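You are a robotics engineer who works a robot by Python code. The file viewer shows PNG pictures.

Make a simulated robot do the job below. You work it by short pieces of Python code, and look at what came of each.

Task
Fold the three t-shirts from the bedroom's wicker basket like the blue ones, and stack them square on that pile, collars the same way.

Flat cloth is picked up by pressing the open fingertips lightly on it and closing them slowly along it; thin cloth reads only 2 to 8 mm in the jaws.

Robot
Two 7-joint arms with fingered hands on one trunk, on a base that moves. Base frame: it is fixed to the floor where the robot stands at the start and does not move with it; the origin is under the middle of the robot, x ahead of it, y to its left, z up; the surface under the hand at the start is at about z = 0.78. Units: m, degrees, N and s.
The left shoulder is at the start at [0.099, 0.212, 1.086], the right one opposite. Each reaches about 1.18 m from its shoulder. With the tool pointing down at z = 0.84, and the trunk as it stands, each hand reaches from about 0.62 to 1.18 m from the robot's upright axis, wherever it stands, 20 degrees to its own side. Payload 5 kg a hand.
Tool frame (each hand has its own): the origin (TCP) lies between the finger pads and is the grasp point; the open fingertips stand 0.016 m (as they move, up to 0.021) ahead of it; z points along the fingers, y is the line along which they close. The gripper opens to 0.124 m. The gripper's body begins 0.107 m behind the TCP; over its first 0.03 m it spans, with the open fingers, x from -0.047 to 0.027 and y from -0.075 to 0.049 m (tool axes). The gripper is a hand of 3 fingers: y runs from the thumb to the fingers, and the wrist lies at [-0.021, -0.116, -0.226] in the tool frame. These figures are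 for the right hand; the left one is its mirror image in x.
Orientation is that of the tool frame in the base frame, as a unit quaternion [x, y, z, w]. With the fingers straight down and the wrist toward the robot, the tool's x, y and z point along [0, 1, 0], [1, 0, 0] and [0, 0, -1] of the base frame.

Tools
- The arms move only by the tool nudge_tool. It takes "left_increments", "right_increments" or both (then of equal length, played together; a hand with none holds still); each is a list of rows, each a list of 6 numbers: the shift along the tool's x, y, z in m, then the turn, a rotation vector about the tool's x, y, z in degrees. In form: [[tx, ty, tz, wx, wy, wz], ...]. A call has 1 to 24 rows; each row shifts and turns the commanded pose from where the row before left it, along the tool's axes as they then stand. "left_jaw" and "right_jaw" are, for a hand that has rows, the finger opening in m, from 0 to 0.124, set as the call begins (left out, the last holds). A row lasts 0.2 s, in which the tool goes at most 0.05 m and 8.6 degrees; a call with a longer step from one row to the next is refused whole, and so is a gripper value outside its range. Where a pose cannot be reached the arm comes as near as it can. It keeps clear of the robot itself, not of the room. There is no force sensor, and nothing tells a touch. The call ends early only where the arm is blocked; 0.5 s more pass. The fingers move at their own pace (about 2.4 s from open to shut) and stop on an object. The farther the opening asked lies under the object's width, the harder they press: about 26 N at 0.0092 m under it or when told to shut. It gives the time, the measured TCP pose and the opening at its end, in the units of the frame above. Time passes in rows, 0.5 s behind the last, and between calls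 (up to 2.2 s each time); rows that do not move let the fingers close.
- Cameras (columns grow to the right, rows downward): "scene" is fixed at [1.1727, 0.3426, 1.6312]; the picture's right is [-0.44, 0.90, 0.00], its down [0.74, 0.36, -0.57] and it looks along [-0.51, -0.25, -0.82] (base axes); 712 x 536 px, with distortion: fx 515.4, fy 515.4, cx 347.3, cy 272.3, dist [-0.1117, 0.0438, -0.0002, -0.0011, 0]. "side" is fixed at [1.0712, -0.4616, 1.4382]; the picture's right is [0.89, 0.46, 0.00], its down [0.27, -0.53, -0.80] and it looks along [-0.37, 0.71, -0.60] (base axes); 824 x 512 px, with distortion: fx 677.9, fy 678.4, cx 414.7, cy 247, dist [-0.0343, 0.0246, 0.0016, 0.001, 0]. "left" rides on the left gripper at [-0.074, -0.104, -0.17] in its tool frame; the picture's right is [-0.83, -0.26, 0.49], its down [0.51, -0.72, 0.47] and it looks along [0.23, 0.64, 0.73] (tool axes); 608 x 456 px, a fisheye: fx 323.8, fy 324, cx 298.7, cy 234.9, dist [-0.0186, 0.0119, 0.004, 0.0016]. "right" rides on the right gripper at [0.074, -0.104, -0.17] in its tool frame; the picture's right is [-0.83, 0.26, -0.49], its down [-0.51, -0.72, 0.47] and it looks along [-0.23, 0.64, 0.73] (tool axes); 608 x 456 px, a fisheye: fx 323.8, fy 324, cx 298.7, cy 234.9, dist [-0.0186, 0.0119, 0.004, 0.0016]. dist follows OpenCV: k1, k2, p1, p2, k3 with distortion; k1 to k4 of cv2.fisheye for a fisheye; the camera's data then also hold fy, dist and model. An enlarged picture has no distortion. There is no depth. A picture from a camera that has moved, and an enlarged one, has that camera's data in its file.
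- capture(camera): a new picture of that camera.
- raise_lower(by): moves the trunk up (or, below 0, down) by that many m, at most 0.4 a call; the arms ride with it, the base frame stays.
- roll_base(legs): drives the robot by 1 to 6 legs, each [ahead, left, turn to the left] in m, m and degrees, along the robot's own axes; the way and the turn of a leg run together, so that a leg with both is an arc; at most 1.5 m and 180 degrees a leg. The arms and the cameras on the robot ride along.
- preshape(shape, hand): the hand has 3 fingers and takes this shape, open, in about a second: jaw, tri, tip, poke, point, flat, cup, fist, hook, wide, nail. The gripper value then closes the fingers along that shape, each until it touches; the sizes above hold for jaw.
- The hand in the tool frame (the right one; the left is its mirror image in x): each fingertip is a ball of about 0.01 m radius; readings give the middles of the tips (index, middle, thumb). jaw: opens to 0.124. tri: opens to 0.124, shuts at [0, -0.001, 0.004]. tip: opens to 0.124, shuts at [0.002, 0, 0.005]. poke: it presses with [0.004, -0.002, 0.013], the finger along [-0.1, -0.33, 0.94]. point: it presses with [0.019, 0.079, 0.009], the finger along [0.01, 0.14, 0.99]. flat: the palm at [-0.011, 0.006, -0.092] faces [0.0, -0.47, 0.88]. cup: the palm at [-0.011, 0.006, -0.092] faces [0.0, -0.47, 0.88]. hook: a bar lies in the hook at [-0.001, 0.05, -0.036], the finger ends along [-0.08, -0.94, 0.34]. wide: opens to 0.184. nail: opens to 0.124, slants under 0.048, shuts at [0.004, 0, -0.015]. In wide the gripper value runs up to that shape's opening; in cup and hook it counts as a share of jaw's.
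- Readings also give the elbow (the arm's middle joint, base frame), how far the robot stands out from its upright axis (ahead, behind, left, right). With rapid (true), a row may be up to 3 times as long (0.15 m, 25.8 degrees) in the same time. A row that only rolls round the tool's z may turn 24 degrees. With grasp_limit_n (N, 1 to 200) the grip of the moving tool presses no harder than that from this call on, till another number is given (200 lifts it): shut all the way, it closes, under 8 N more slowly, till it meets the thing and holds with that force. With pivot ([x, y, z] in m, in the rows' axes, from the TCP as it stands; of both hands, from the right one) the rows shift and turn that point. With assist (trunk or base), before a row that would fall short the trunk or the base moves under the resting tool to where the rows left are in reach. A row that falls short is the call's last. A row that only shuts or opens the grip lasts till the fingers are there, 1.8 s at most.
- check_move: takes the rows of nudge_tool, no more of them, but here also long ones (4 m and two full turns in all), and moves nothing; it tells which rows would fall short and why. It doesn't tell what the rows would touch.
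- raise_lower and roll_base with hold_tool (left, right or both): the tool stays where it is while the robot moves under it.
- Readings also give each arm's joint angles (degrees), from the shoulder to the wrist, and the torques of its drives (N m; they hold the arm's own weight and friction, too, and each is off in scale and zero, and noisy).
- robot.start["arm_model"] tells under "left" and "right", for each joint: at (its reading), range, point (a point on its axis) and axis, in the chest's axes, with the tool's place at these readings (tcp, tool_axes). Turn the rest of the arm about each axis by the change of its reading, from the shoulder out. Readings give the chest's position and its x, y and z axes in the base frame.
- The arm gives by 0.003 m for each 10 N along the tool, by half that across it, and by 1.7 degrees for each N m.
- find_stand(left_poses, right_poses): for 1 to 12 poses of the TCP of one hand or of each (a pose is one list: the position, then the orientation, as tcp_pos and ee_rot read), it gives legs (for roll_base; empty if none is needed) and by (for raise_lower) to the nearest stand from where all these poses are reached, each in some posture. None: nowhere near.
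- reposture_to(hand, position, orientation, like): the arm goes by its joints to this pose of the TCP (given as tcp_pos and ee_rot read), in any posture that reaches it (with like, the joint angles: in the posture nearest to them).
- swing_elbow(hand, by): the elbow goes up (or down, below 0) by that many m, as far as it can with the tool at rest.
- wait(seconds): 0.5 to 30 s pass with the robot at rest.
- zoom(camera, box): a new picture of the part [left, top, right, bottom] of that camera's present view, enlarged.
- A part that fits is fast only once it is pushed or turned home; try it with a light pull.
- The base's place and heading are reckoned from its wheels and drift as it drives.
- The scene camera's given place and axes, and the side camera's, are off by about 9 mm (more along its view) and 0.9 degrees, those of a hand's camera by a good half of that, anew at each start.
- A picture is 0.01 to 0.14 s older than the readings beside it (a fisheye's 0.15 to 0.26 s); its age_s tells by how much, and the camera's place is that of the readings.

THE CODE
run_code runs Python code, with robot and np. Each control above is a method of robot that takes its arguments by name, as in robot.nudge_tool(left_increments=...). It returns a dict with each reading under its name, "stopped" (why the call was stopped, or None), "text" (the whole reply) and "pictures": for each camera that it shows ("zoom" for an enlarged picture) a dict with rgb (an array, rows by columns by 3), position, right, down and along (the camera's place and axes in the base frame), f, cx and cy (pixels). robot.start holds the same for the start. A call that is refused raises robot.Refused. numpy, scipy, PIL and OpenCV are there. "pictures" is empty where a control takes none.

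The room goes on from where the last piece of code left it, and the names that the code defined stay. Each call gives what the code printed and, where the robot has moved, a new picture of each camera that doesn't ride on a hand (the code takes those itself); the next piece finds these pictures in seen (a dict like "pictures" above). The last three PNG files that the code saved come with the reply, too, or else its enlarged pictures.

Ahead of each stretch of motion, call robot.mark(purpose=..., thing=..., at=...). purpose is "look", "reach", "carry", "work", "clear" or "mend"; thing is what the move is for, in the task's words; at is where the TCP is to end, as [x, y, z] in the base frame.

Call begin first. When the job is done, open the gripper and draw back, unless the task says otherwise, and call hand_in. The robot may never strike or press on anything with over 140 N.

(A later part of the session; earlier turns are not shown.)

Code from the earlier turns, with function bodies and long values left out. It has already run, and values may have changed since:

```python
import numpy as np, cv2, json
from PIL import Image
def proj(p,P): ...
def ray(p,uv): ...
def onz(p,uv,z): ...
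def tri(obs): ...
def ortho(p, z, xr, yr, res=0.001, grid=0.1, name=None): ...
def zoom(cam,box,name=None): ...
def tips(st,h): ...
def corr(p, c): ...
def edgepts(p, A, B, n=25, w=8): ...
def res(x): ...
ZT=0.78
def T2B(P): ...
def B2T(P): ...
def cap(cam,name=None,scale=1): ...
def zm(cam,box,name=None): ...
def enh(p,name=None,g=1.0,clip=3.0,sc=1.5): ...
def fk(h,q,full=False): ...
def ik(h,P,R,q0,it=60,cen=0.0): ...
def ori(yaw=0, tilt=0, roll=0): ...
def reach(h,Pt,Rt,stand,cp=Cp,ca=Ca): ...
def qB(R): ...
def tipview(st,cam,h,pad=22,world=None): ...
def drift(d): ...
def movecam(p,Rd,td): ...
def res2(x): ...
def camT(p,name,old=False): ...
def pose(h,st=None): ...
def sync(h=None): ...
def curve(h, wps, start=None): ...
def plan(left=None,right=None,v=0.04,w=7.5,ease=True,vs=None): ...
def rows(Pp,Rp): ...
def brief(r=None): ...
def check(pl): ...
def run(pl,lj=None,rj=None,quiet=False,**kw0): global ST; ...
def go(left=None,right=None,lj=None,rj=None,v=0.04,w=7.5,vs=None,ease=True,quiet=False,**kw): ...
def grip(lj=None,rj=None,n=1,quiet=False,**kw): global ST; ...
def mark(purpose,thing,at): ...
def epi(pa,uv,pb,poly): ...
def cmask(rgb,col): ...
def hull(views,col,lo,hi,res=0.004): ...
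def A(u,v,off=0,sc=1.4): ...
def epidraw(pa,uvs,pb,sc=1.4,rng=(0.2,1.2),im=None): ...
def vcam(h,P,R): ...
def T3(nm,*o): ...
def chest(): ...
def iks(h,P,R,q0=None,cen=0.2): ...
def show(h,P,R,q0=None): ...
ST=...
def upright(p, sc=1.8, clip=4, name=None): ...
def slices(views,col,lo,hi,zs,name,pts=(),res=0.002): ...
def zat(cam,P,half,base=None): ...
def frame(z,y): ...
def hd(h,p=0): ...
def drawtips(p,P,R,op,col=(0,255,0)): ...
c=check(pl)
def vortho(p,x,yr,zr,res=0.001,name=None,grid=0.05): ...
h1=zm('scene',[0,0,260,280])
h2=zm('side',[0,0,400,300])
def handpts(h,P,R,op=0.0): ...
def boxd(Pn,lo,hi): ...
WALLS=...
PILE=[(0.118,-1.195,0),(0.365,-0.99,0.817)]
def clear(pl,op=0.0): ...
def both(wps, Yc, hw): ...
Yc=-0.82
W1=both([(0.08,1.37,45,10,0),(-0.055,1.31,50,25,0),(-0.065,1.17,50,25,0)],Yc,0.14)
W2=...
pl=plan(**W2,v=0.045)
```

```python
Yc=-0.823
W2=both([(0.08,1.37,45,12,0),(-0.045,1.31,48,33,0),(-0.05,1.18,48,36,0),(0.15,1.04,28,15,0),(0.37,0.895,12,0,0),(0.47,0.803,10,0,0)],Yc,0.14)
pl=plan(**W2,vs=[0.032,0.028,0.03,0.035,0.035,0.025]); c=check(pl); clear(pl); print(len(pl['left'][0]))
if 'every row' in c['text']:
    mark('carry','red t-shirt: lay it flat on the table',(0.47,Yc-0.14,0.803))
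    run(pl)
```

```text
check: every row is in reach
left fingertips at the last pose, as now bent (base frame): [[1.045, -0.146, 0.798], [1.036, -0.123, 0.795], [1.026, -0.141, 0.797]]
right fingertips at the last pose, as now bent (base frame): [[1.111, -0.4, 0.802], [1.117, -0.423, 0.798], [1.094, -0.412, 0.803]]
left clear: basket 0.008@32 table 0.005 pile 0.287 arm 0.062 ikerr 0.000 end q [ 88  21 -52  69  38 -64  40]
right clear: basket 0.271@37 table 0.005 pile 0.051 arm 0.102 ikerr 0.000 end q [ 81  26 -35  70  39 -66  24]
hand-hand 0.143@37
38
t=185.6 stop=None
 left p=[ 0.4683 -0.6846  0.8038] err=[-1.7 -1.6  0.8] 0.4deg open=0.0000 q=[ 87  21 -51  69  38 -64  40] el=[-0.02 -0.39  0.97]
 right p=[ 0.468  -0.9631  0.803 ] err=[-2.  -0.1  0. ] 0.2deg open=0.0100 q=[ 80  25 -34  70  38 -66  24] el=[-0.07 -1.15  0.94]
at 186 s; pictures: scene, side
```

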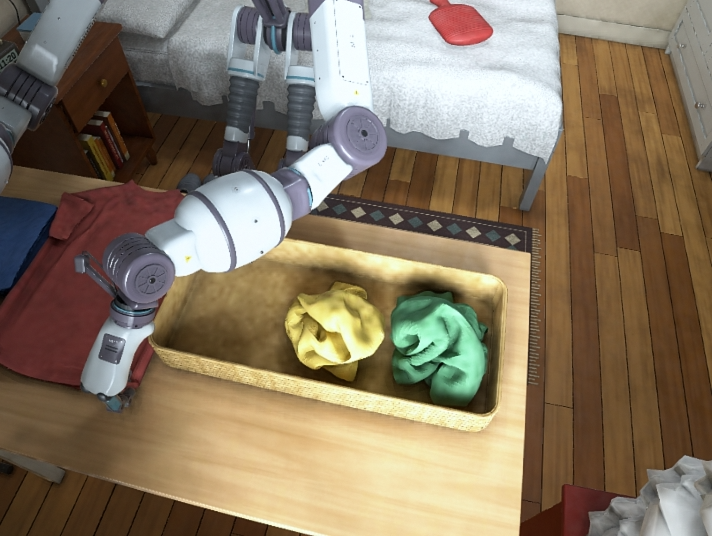

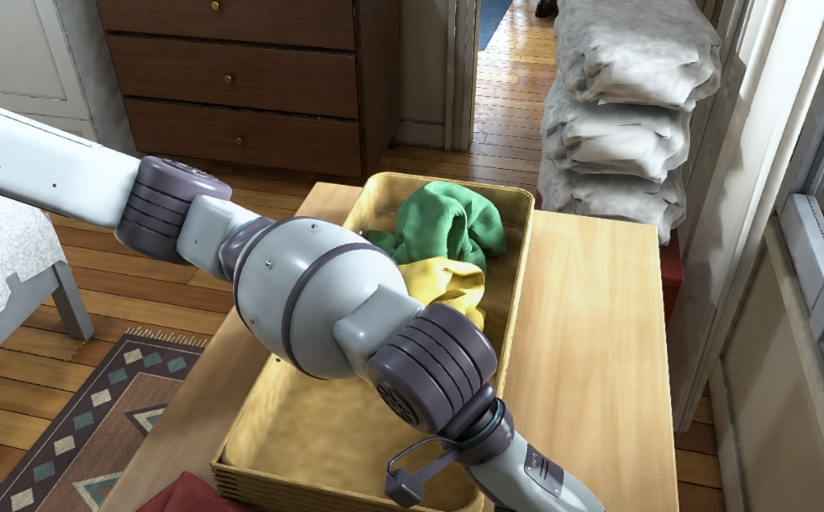

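```python
def top(p,z=0.784,xr=(-0.06,0.6),yr=(-1.25,-0.52),res=0.0007,name=None,grid=0.05):
    q=dict(p); q['rgb']=enh(p,sc=1,clip=2.0); return ortho(q,z,xr,yr,res,grid,name)
h1=zm('scene',[0,160,250,420]); top(h1,name='z1.png')
a=top(cap('left'),xr=(0.25,0.62),yr=(-1.1,-0.55),res=0.0008); b=top(cap('right'),xr=(0.25,0.62),yr=(-1.1,-0.55),res=0.0008)
Image.fromarray(np.hstack([a,b])).save('z2.png')
h2=zm('side',[100,430,300,512],'z3.png')
```

```text
at 187 s; pictures: z1.png, z2.png, z3.png
```

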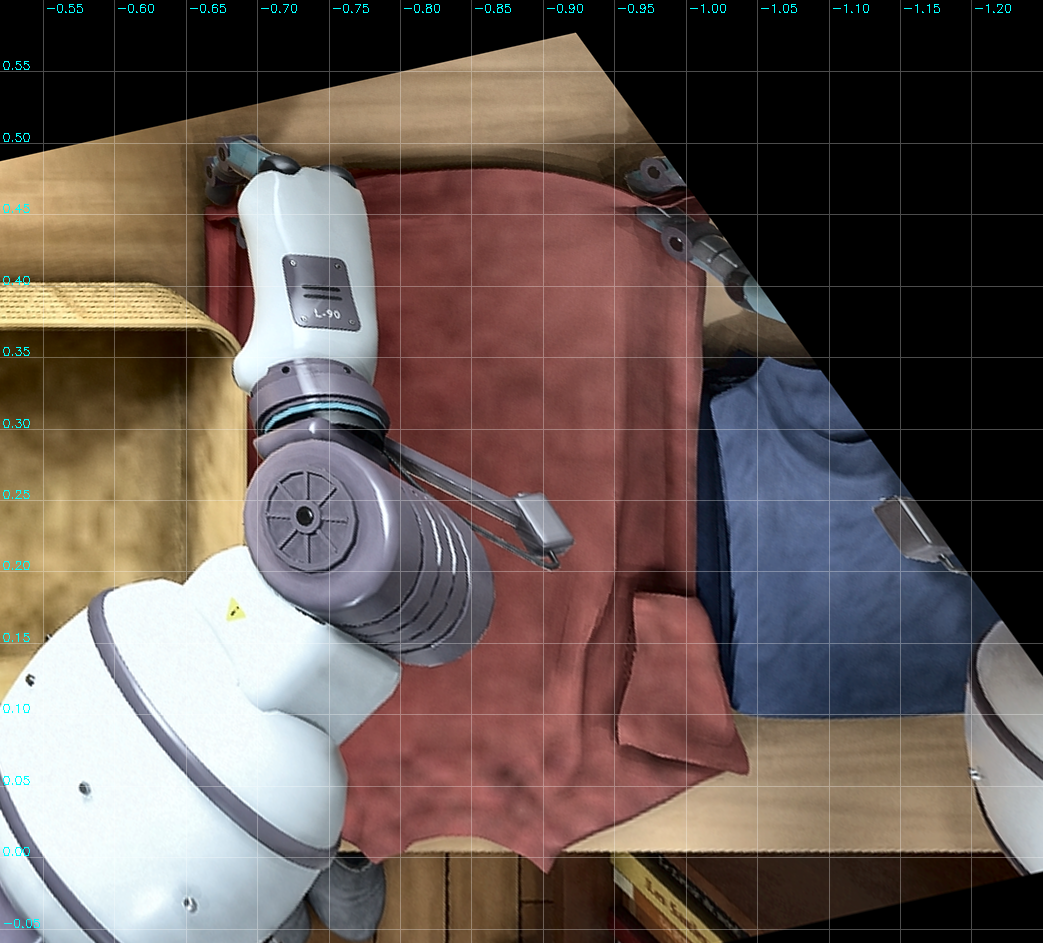

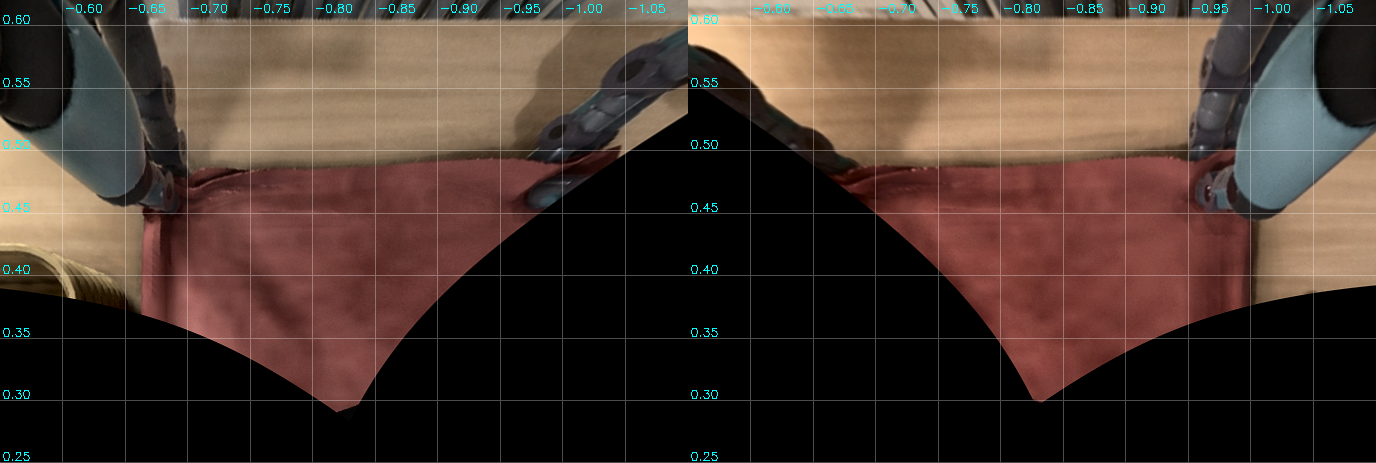

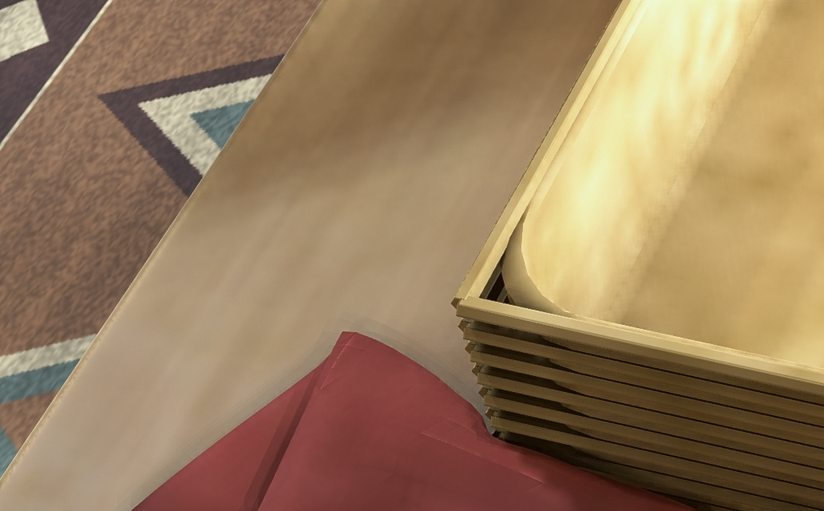

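```python
mark('clear','right hem corner of the red t-shirt',(0.47,-0.965,0.85))
go(right=[((0.47,-0.963,0.806),None),((0.468,-0.965,0.85),None)],rj=0.03,vs=[0.0012,0.02],ease=False)
h6=upright(zat('left',(0.46,-0.96,0.81),0.07),1.4,name='z1.png')
```

```text
t=189.1 stop=None
 left p=[ 0.4681 -0.6843  0.8036] err=[-1.9 -1.3  0.6] 0.4deg open=0.0000 q=[ 87  21 -51  69  38 -64  40] el=[-0.02 -0.39  0.97]
 right p=[ 0.4656 -0.9662  0.8505] err=[-2.4 -1.2  0.5] 0.3deg open=0.0296 q=[ 82  27 -34  73  39 -70  25] el=[-0.06 -1.16  0.96]
at 189 s; pictures: scene, side, z1.png
```

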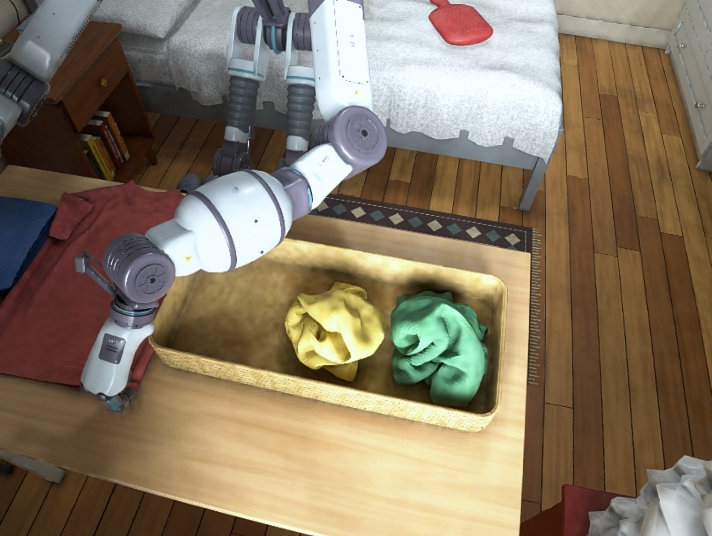

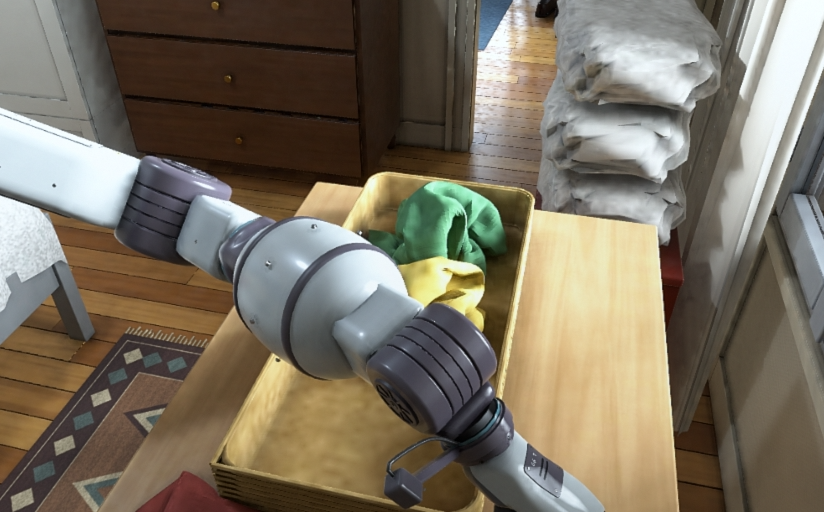

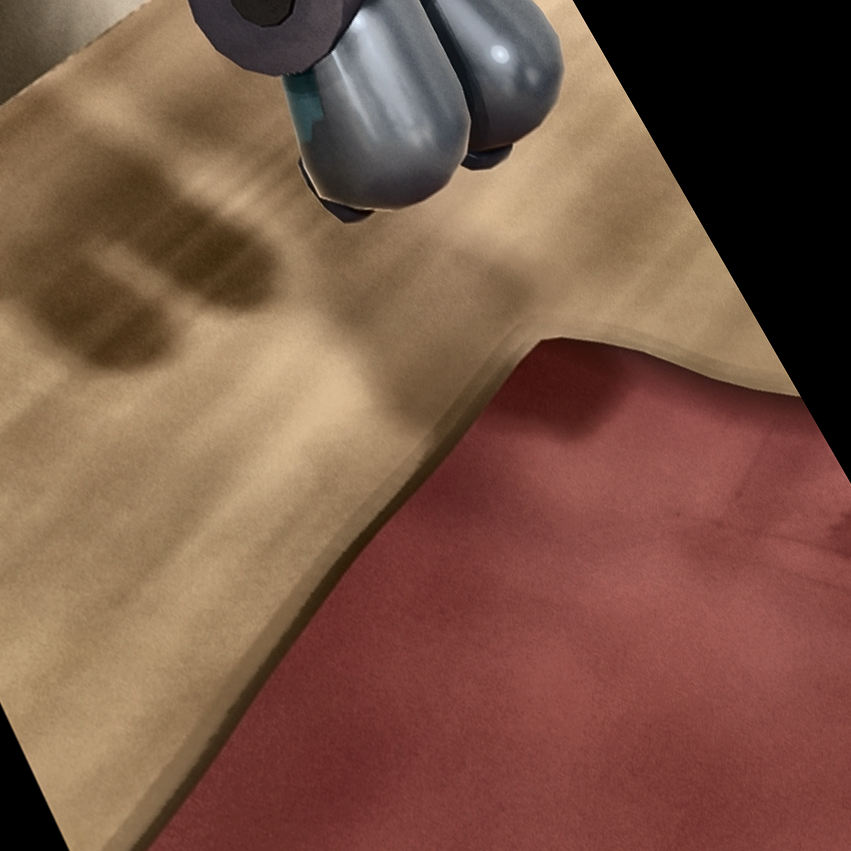

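```python
pl=plan(right=[((0.30,-0.95,0.93),ori(35,0,5)),((0.09,-0.70,0.92),ori(80))]); c=check(pl); clear(pl,0.05)
if 'every row' in c['text']:
    mark('reach','left sleeve of the red t-shirt',(0.09,-0.70,0.92))
    run(pl,rj=0.05)
    h6=zat('right',(0.08,-0.68,0.785),0.15); top(h6,xr=(-0.06,0.3),yr=(-0.9,-0.5),res=0.0004,name='z1.png'); upright(h6,1.6,name='z2.png')
```

```text
check: every row is in reach
right fingertips at the last pose, as now bent (base frame): [[0.662, -0.218, 0.916], [0.686, -0.218, 0.915], [0.673, -0.268, 0.917]]
right clear: basket 0.051@15 table 0.052 pile 0.055 arm 0.092 ikerr 0.000 end q [ 77  27 -45 118  69 -87 -11]
t=192.5 stop=None
 left p=[ 0.4683 -0.6846  0.8035] err=[-1.7 -1.6  0.5] 0.4deg open=0.0000 q=[ 87  21 -52  69  37 -64  40] el=[-0.02 -0.39  0.97]
 right p=[ 0.0873 -0.6987  0.9199] err=[-2.7  1.3 -0.1] 0.4deg open=0.0491 q=[ 77  27 -46 119  69 -87 -10] el=[-0.08 -1.15  0.92]
at 193 s; pictures: scene, side, z1.png, z2.png
```

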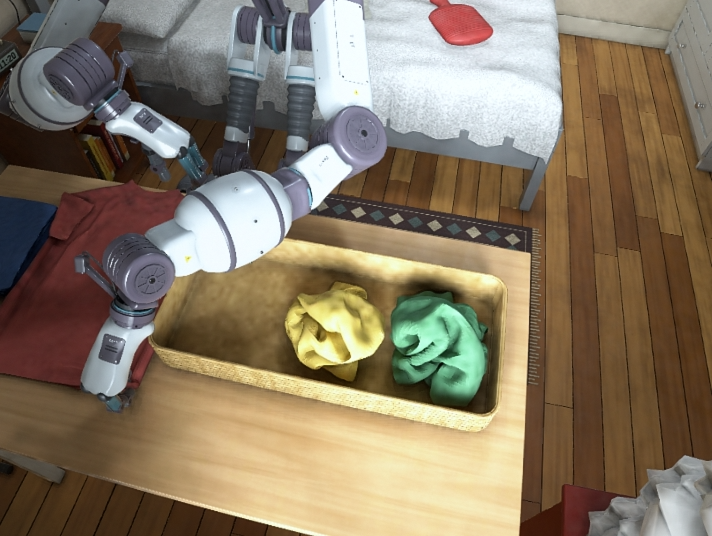

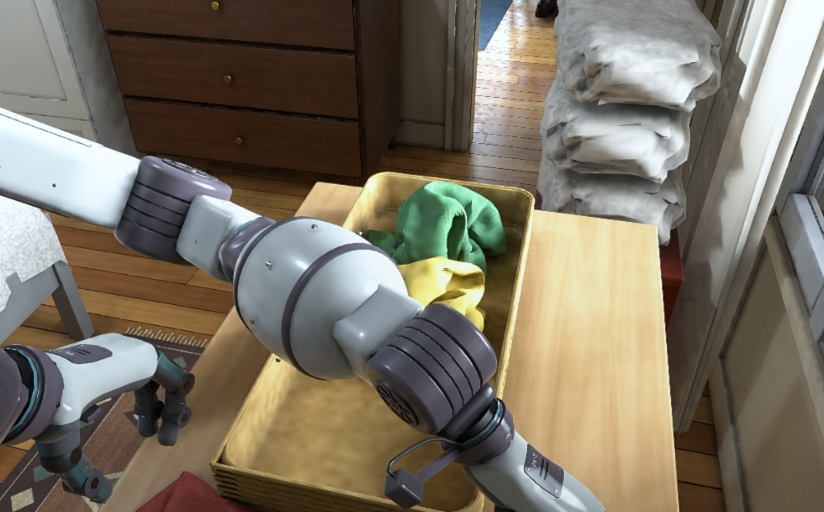

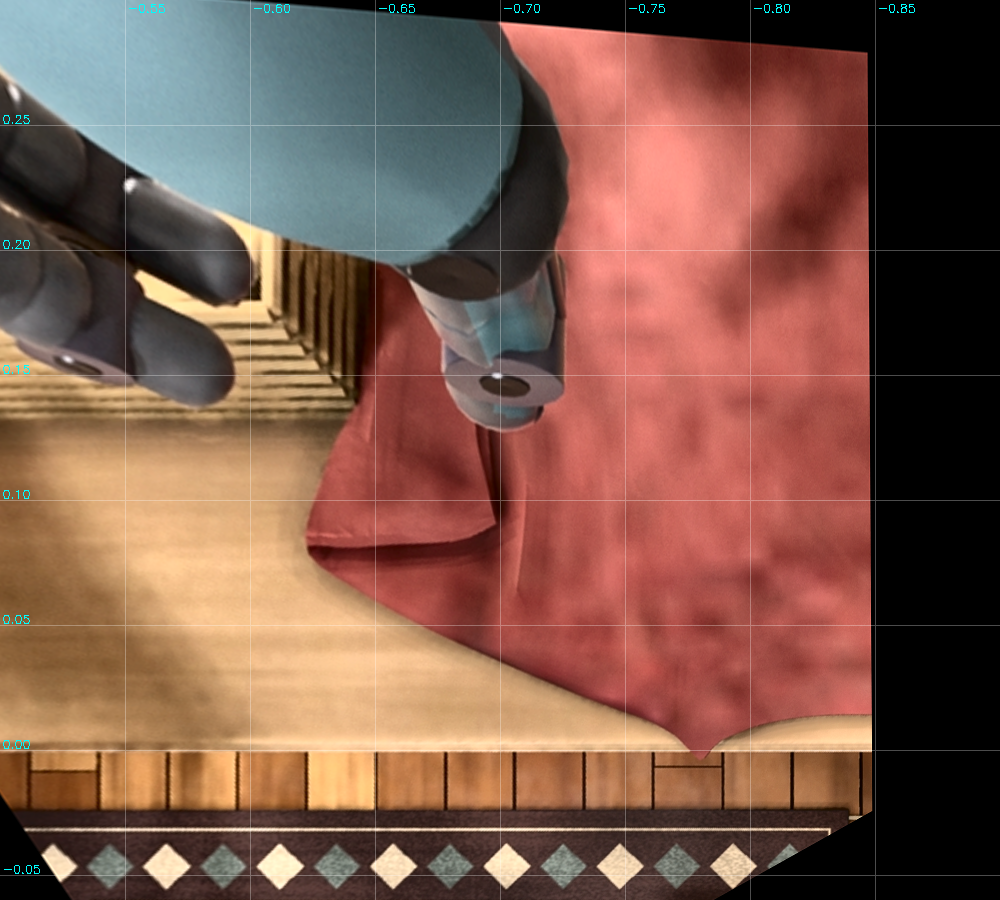

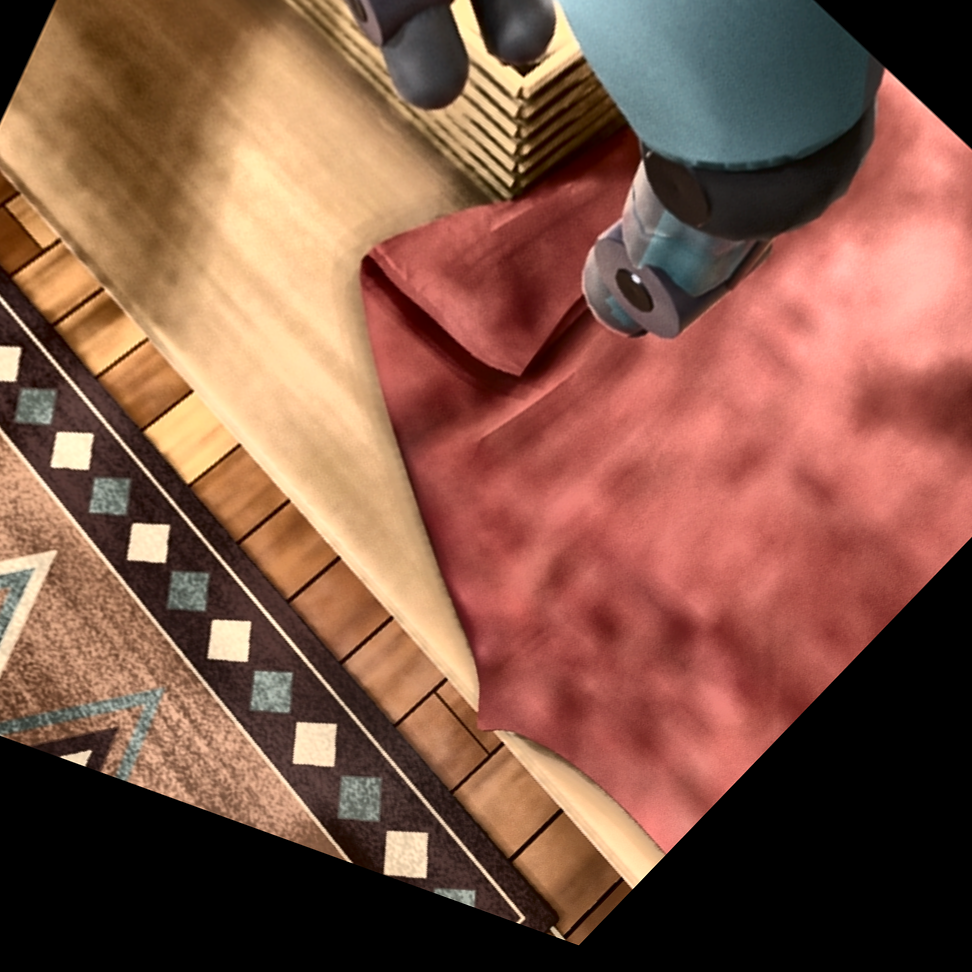

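```python
h2=zm('side',[130,455,260,512]); enh(h2,'z1.png',sc=1.5)
h7=upright(zat('right',(0.09,-0.67,0.79),0.055),1.6,name='z2.png')
h8=zm('scene',[40,175,130,250]); enh(h8,'z3.png',sc=1.6);
```

```text
at 193 s; pictures: z1.png, z2.png, z3.png
```

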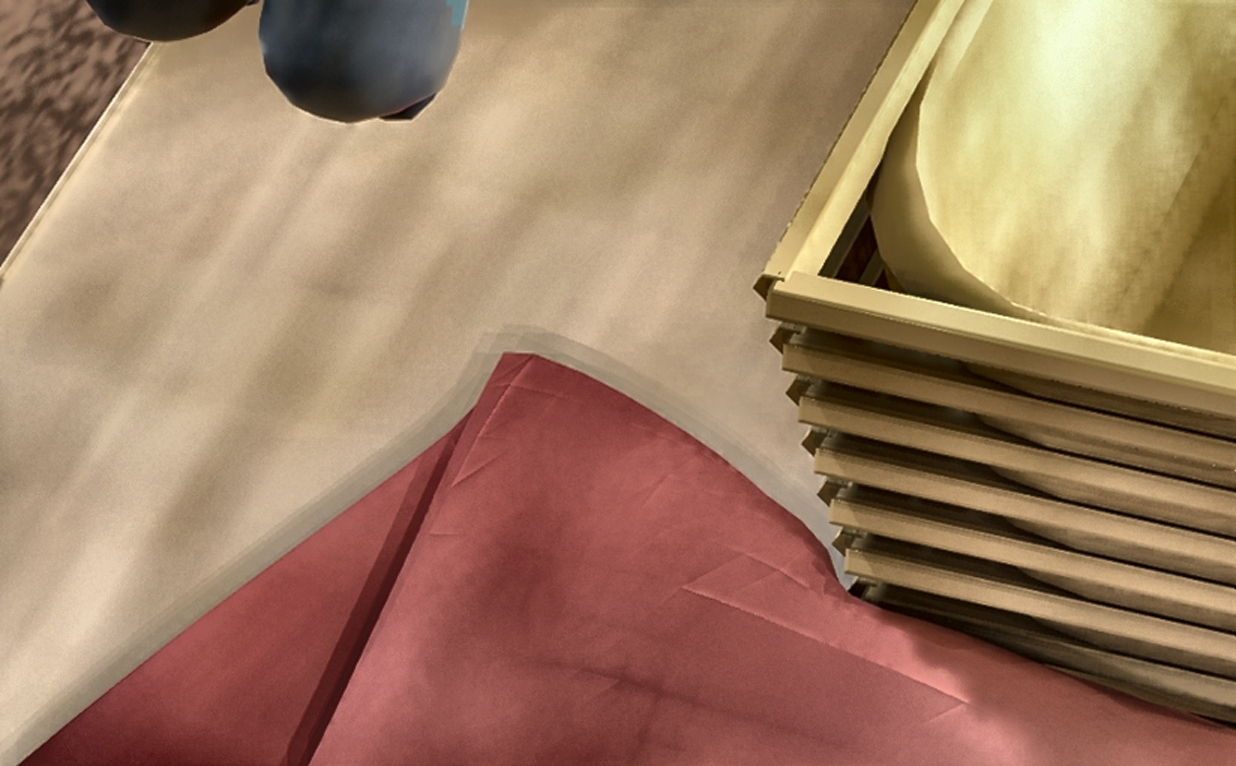

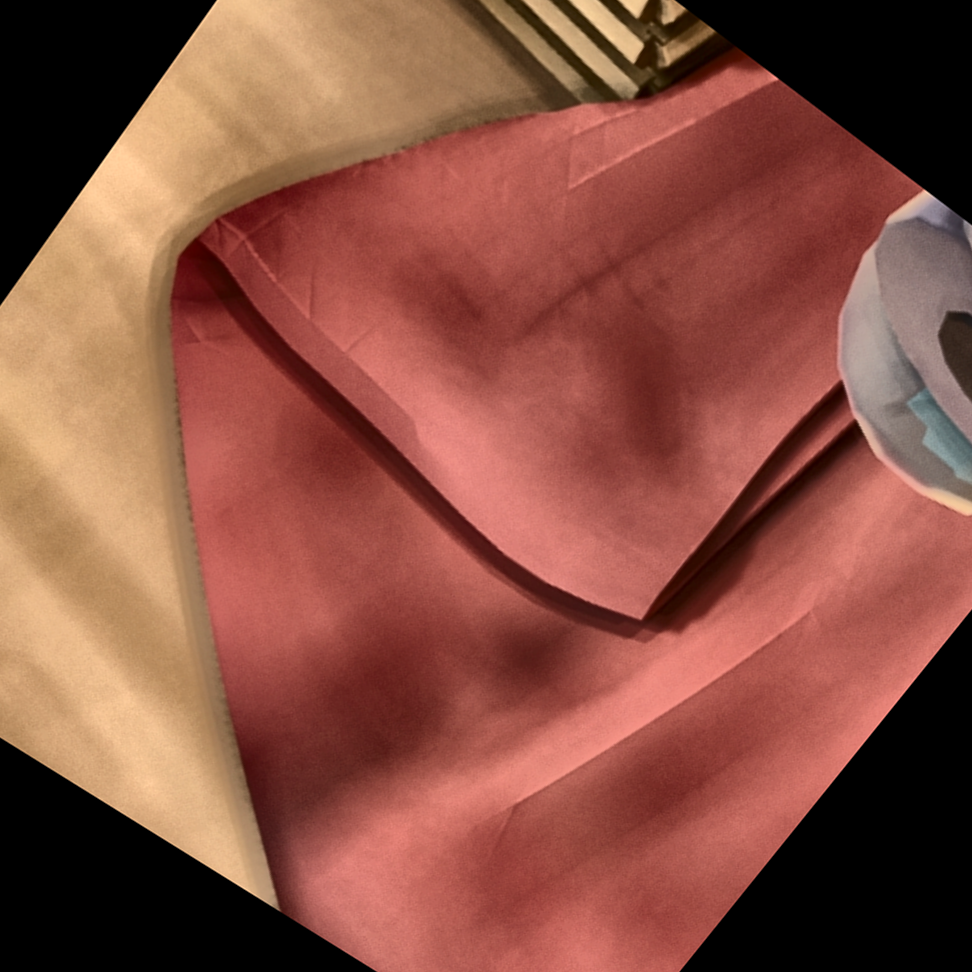

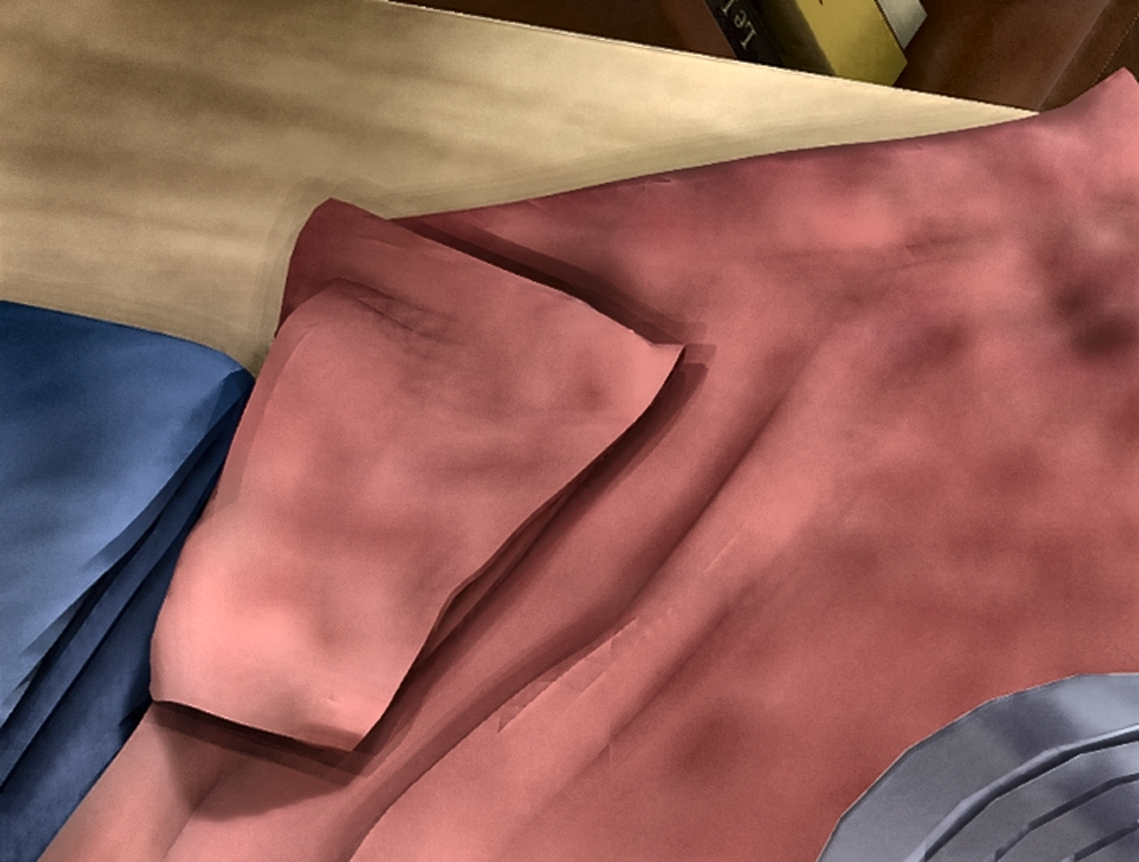

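```python
T3('crease',(h2,(520/1.5,353/1.5)),(h7,(218,220)))
T3('mark1',(h2,(683/1.5,590/1.5)),(h7,(570,187)))
T3('mark2',(h2,(430/1.5,533/1.5)),(h7,(348,350)))
T3('basket foot',(h2,(848/1.5,585/1.5)),(h7,(640,97)))
for uv in [(300,340),(400,440),(480,530)]: print(epi(h7,uv,h2,np.array([(500,380),(430,510),(370,630),(310,765)])/1.5)[0].round(4))
for uv in [(185,480),(215,640),(235,740)]: print('shoulder',epi(h7,uv,h2,np.array([(470,412),(250,575),(20,765)])/1.5)[0].round(4))
for z in (0.785,0.792,0.80): print(z,onz(h7,(643,618),z).round(3),onz(h8,[(685/1.6,345/1.6),(355/1.6,750/1.6),(330/1.6,198/1.6),(152/1.6,697/1.6)],z).round(3).tolist())
```

```text
crease [ 0.081 -0.632  0.8  ] [0.0004, 0.0004] d=0.665
mark1 [ 0.115 -0.656  0.803] [0.0006, 0.0006] d=0.656
mark2 [ 0.082 -0.655  0.8  ] [0.0003, 0.0003] d=0.669
basket foot [ 0.132 -0.65   0.8  ] [0.0002, 0.0002] d=0.654
[ 0.0792 -0.6488  0.7972]
[ 0.0802 -0.6666  0.7967]
[ 0.0808 -0.6807  0.7941]
shoulder [ 0.0603 -0.649   0.7838]
shoulder [ 0.0505 -0.6678  0.7832]
shoulder [ 0.0447 -0.6791  0.7825]
0.785 [[ 0.091 -0.699  0.785]] [[0.079, -0.952, 0.785], [0.186, -0.962, 0.785], [0.059, -1.041, 0.785], [0.183, -1.006, 0.785]]
0.792 [[ 0.089 -0.701  0.792]] [[0.085, -0.946, 0.792], [0.19, -0.956, 0.792], [0.064, -1.035, 0.792], [0.187, -0.999, 0.792]]
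0.8 [[ 0.086 -0.703  0.8  ]] [[0.09, -0.939, 0.8], [0.195, -0.949, 0.8], [0.07, -1.027, 0.8], [0.192, -0.992, 0.8]]
at 193 s; pictures: none, as the robot has not moved
```

```python
G=np.array([0.102,-0.690,0.803]); Rg=ori(105,3)
pl=plan(right=[(G+[0,0,0.04],Rg),(G,Rg)],vs=[0.03,0.014]); c=check(pl); clear(pl,0.04)
if 'every row' in c['text']:
    mark('reach','left sleeve of the red t-shirt',G)
    run(pl,rj=0.04)
    h6=upright(zat('right',G,0.06),1.3,name='z1.png')
    grip(rj=0.0,n=6,grasp_limit_n=7); print(ST['right_fingertips'])
    h7=upright(zat('right',G,0.06),1.3,name='z2.png')
```

```text
check: every row is in reach
right fingertips at the last pose, as now bent (base frame): [[0.658, -0.204, 0.8], [0.679, -0.193, 0.8], [0.698, -0.262, 0.798]]
right clear: basket 0.003@4 table 0.007 pile 0.173 arm 0.074 ikerr 0.000 end q [ 72  25 -50 104  80 -83 -46]
t=194.5 stop=None
 left p=[ 0.4683 -0.6844  0.8035] err=[-1.7 -1.4  0.5] 0.4deg open=0.0000 q=[ 87  21 -52  69  37 -64  40] el=[-0.02 -0.39  0.97]
 right p=[ 0.0997 -0.6902  0.8029] err=[-2.3 -0.2 -0.1] 0.3deg open=0.0416 q=[ 72  25 -50 104  79 -83 -45] el=[-0.11 -1.14  0.89]
t=197.6 stop=None
 left p=[ 0.4683 -0.6844  0.8034] err=[-1.7 -1.4  0.4] 0.4deg open=0.0000 q=[ 87  21 -52  69  37 -64  40] el=[-0.02 -0.39  0.97]
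 right p=[ 0.0998 -0.6902  0.8032] err=[-2.2 -0.2  0.2] 0.4deg open=0.0000 q=[ 72  25 -50 105  79 -83 -45] el=[-0.11 -1.14  0.89]
[[0.0083, 0.0071, 0.0048], [-0.0146, 0.008, 0.0049], [-0.0001, -0.0129, 0.0046]]
at 198 s; pictures: scene, side, z1.png, z2.png
```

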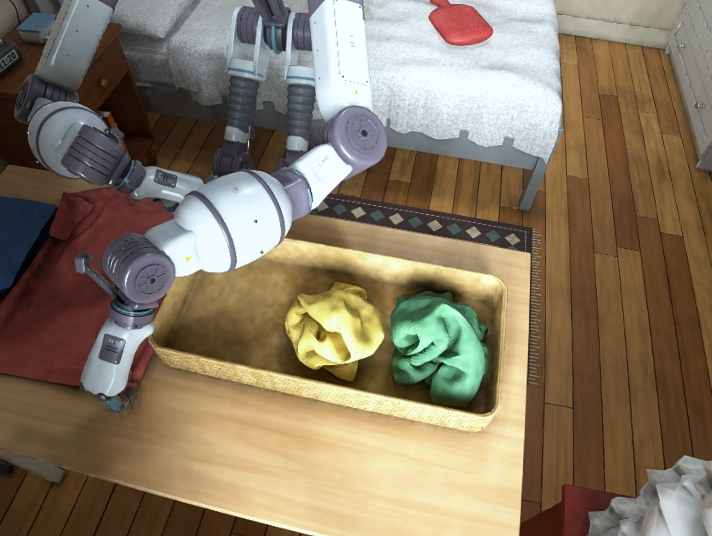

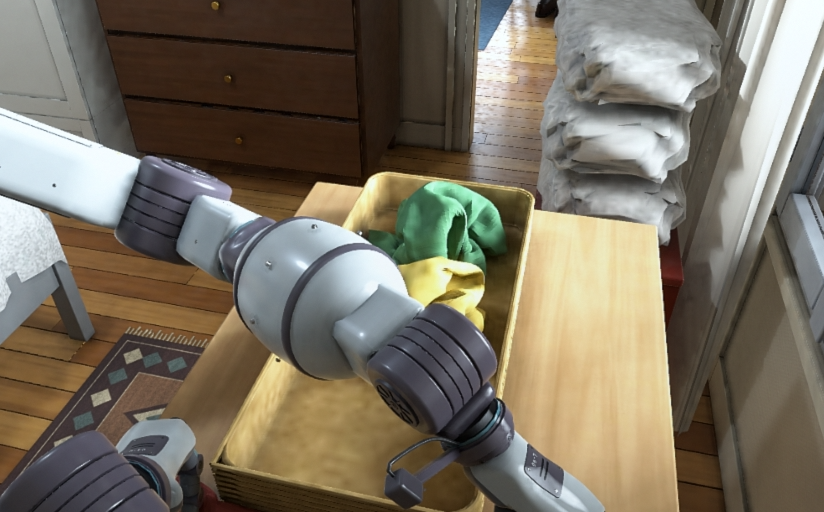

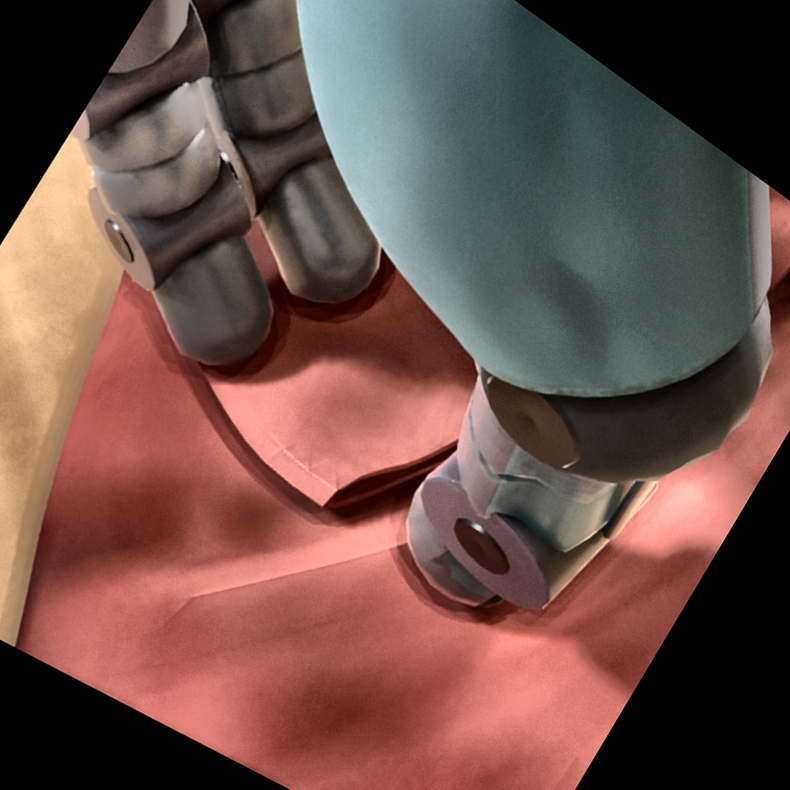

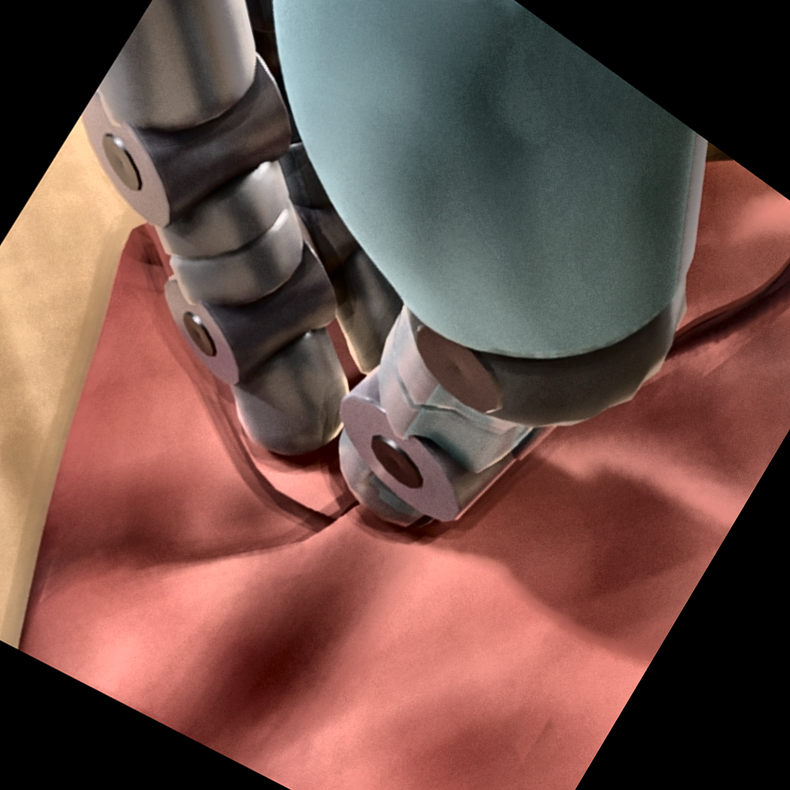

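```python
G=np.array([0.101,-0.683,0.797]); Rg=ori(108,0)
mark('mend','left sleeve of the red t-shirt',G)
pl=plan(right=[((0.101,-0.686,0.818),Rg),((0.101,-0.683,0.819),Rg),(G,Rg)],vs=[0.006,0.001,0.008],ease=False); clear(pl,0.028)
run(pl,rj=0.028); print(ST['right_fingertips'])
h6=upright(zat('right',G,0.06),1.3,name='z1.png')
grip(rj=0.0,n=5,grasp_limit_n=7); print(ST['right_fingertips'])
h7=upright(zat('right',G,0.06),1.3,name='z2.png')
```

```text
right clear: basket 0.002@0 table 0.002 pile 0.173 arm 0.074 ikerr 0.000 end q [ 74  24 -52 103  78 -85 -47]
t=200.4 stop=None
 left p=[ 0.4681 -0.6843  0.8037] err=[-1.9 -1.3  0.7] 0.5deg open=0.0000 q=[ 87  21 -52  69  37 -64  40] el=[-0.02 -0.39  0.97]
 right p=[ 0.1003 -0.6834  0.7975] err=[-0.7 -0.4  0.5] 0.5deg open=0.0269 q=[ 74  24 -52 103  78 -85 -46] el=[-0.1  -1.13  0.89]
[[0.0088, 0.0238, 0.0052], [-0.0151, 0.0235, 0.004], [-0.0002, -0.0249, 0.0034]]
t=202.1 stop=None
 left p=[ 0.468  -0.6842  0.8038] err=[-2.  -1.2  0.8] 0.5deg open=0.0000 q=[ 87  21 -52  69  37 -64  40] el=[-0.02 -0.39  0.97]
 right p=[ 0.099  -0.6824  0.7995] err=[-2.   0.6  2.5] 0.4deg open=0.0001 q=[ 74  24 -52 103  78 -85 -46] el=[-0.09 -1.13  0.89]
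[[0.0093, 0.0043, 0.0047], [-0.0163, 0.0047, 0.0057], [-0.0001, -0.015, 0.0056]]
at 202 s; pictures: scene, side, z1.png, z2.png
```

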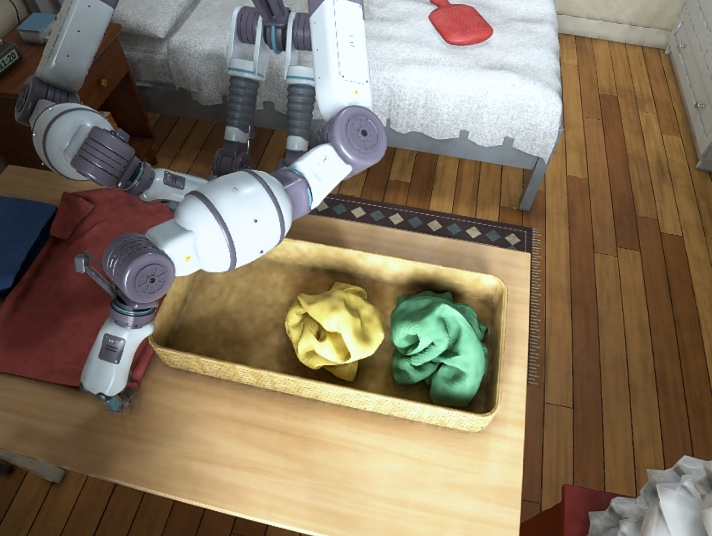

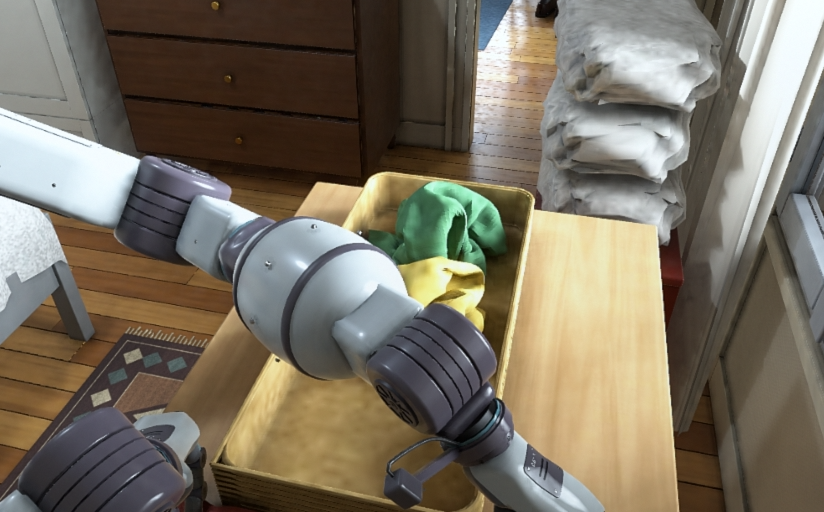

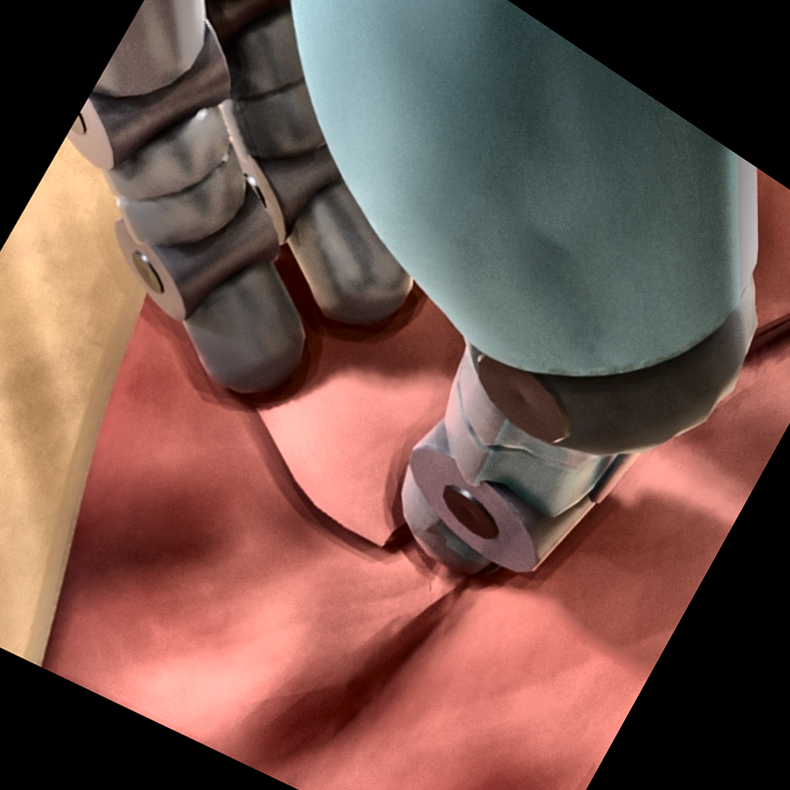

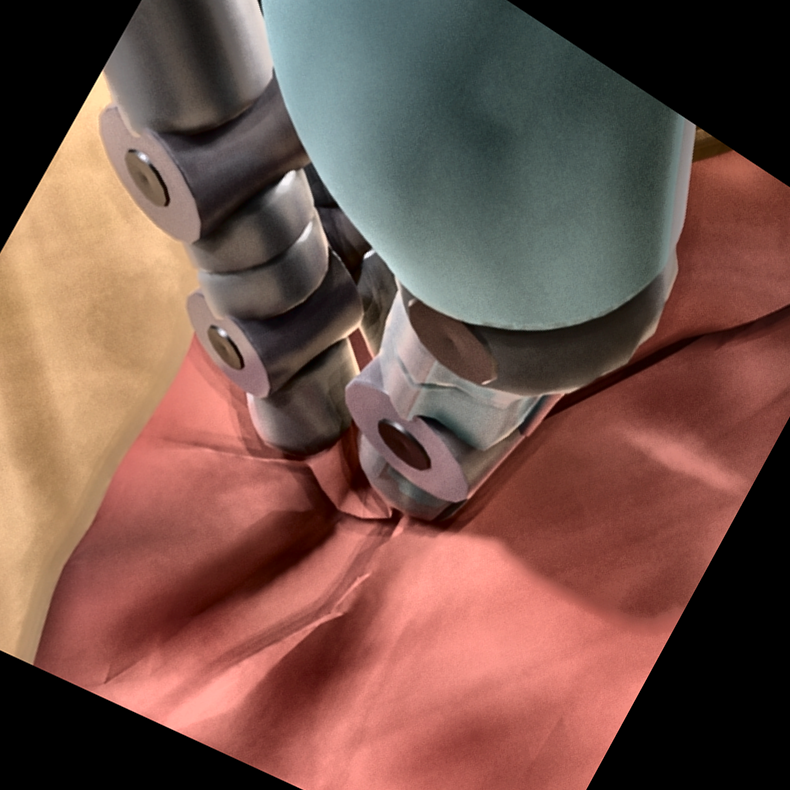

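```python
mark('work','red t-shirt: fold left side over',(0.125,-0.905,0.812))
go(right=[((0.103,-0.684,0.82),ori(108)),((0.105,-0.688,0.85),ori(108))],v=0.02)
pr=cap('right'); upright(pr,1.6,name='a.png')
z=zat('scene',(0.12,-0.70,0.81),0.16); enh(z,'b.png',sc=1.2)
pl_=cap('left'); upright(pl_,1.6,name='c.png')
```

```text
t=204.0 stop=None
 left p=[ 0.4683 -0.6844  0.8035] err=[-1.7 -1.4  0.5] 0.4deg open=0.0000 q=[ 87  21 -52  69  37 -64  40] el=[-0.02 -0.39  0.97]
 right p=[ 0.1032 -0.6869  0.8515] err=[-1.8  1.1  1.5] 0.4deg open=0.0001 q=[ 77  24 -50 105  81 -88 -43] el=[-0.08 -1.13  0.91]
at 207 s; pictures: scene, side, a.png, b.png, c.png
```

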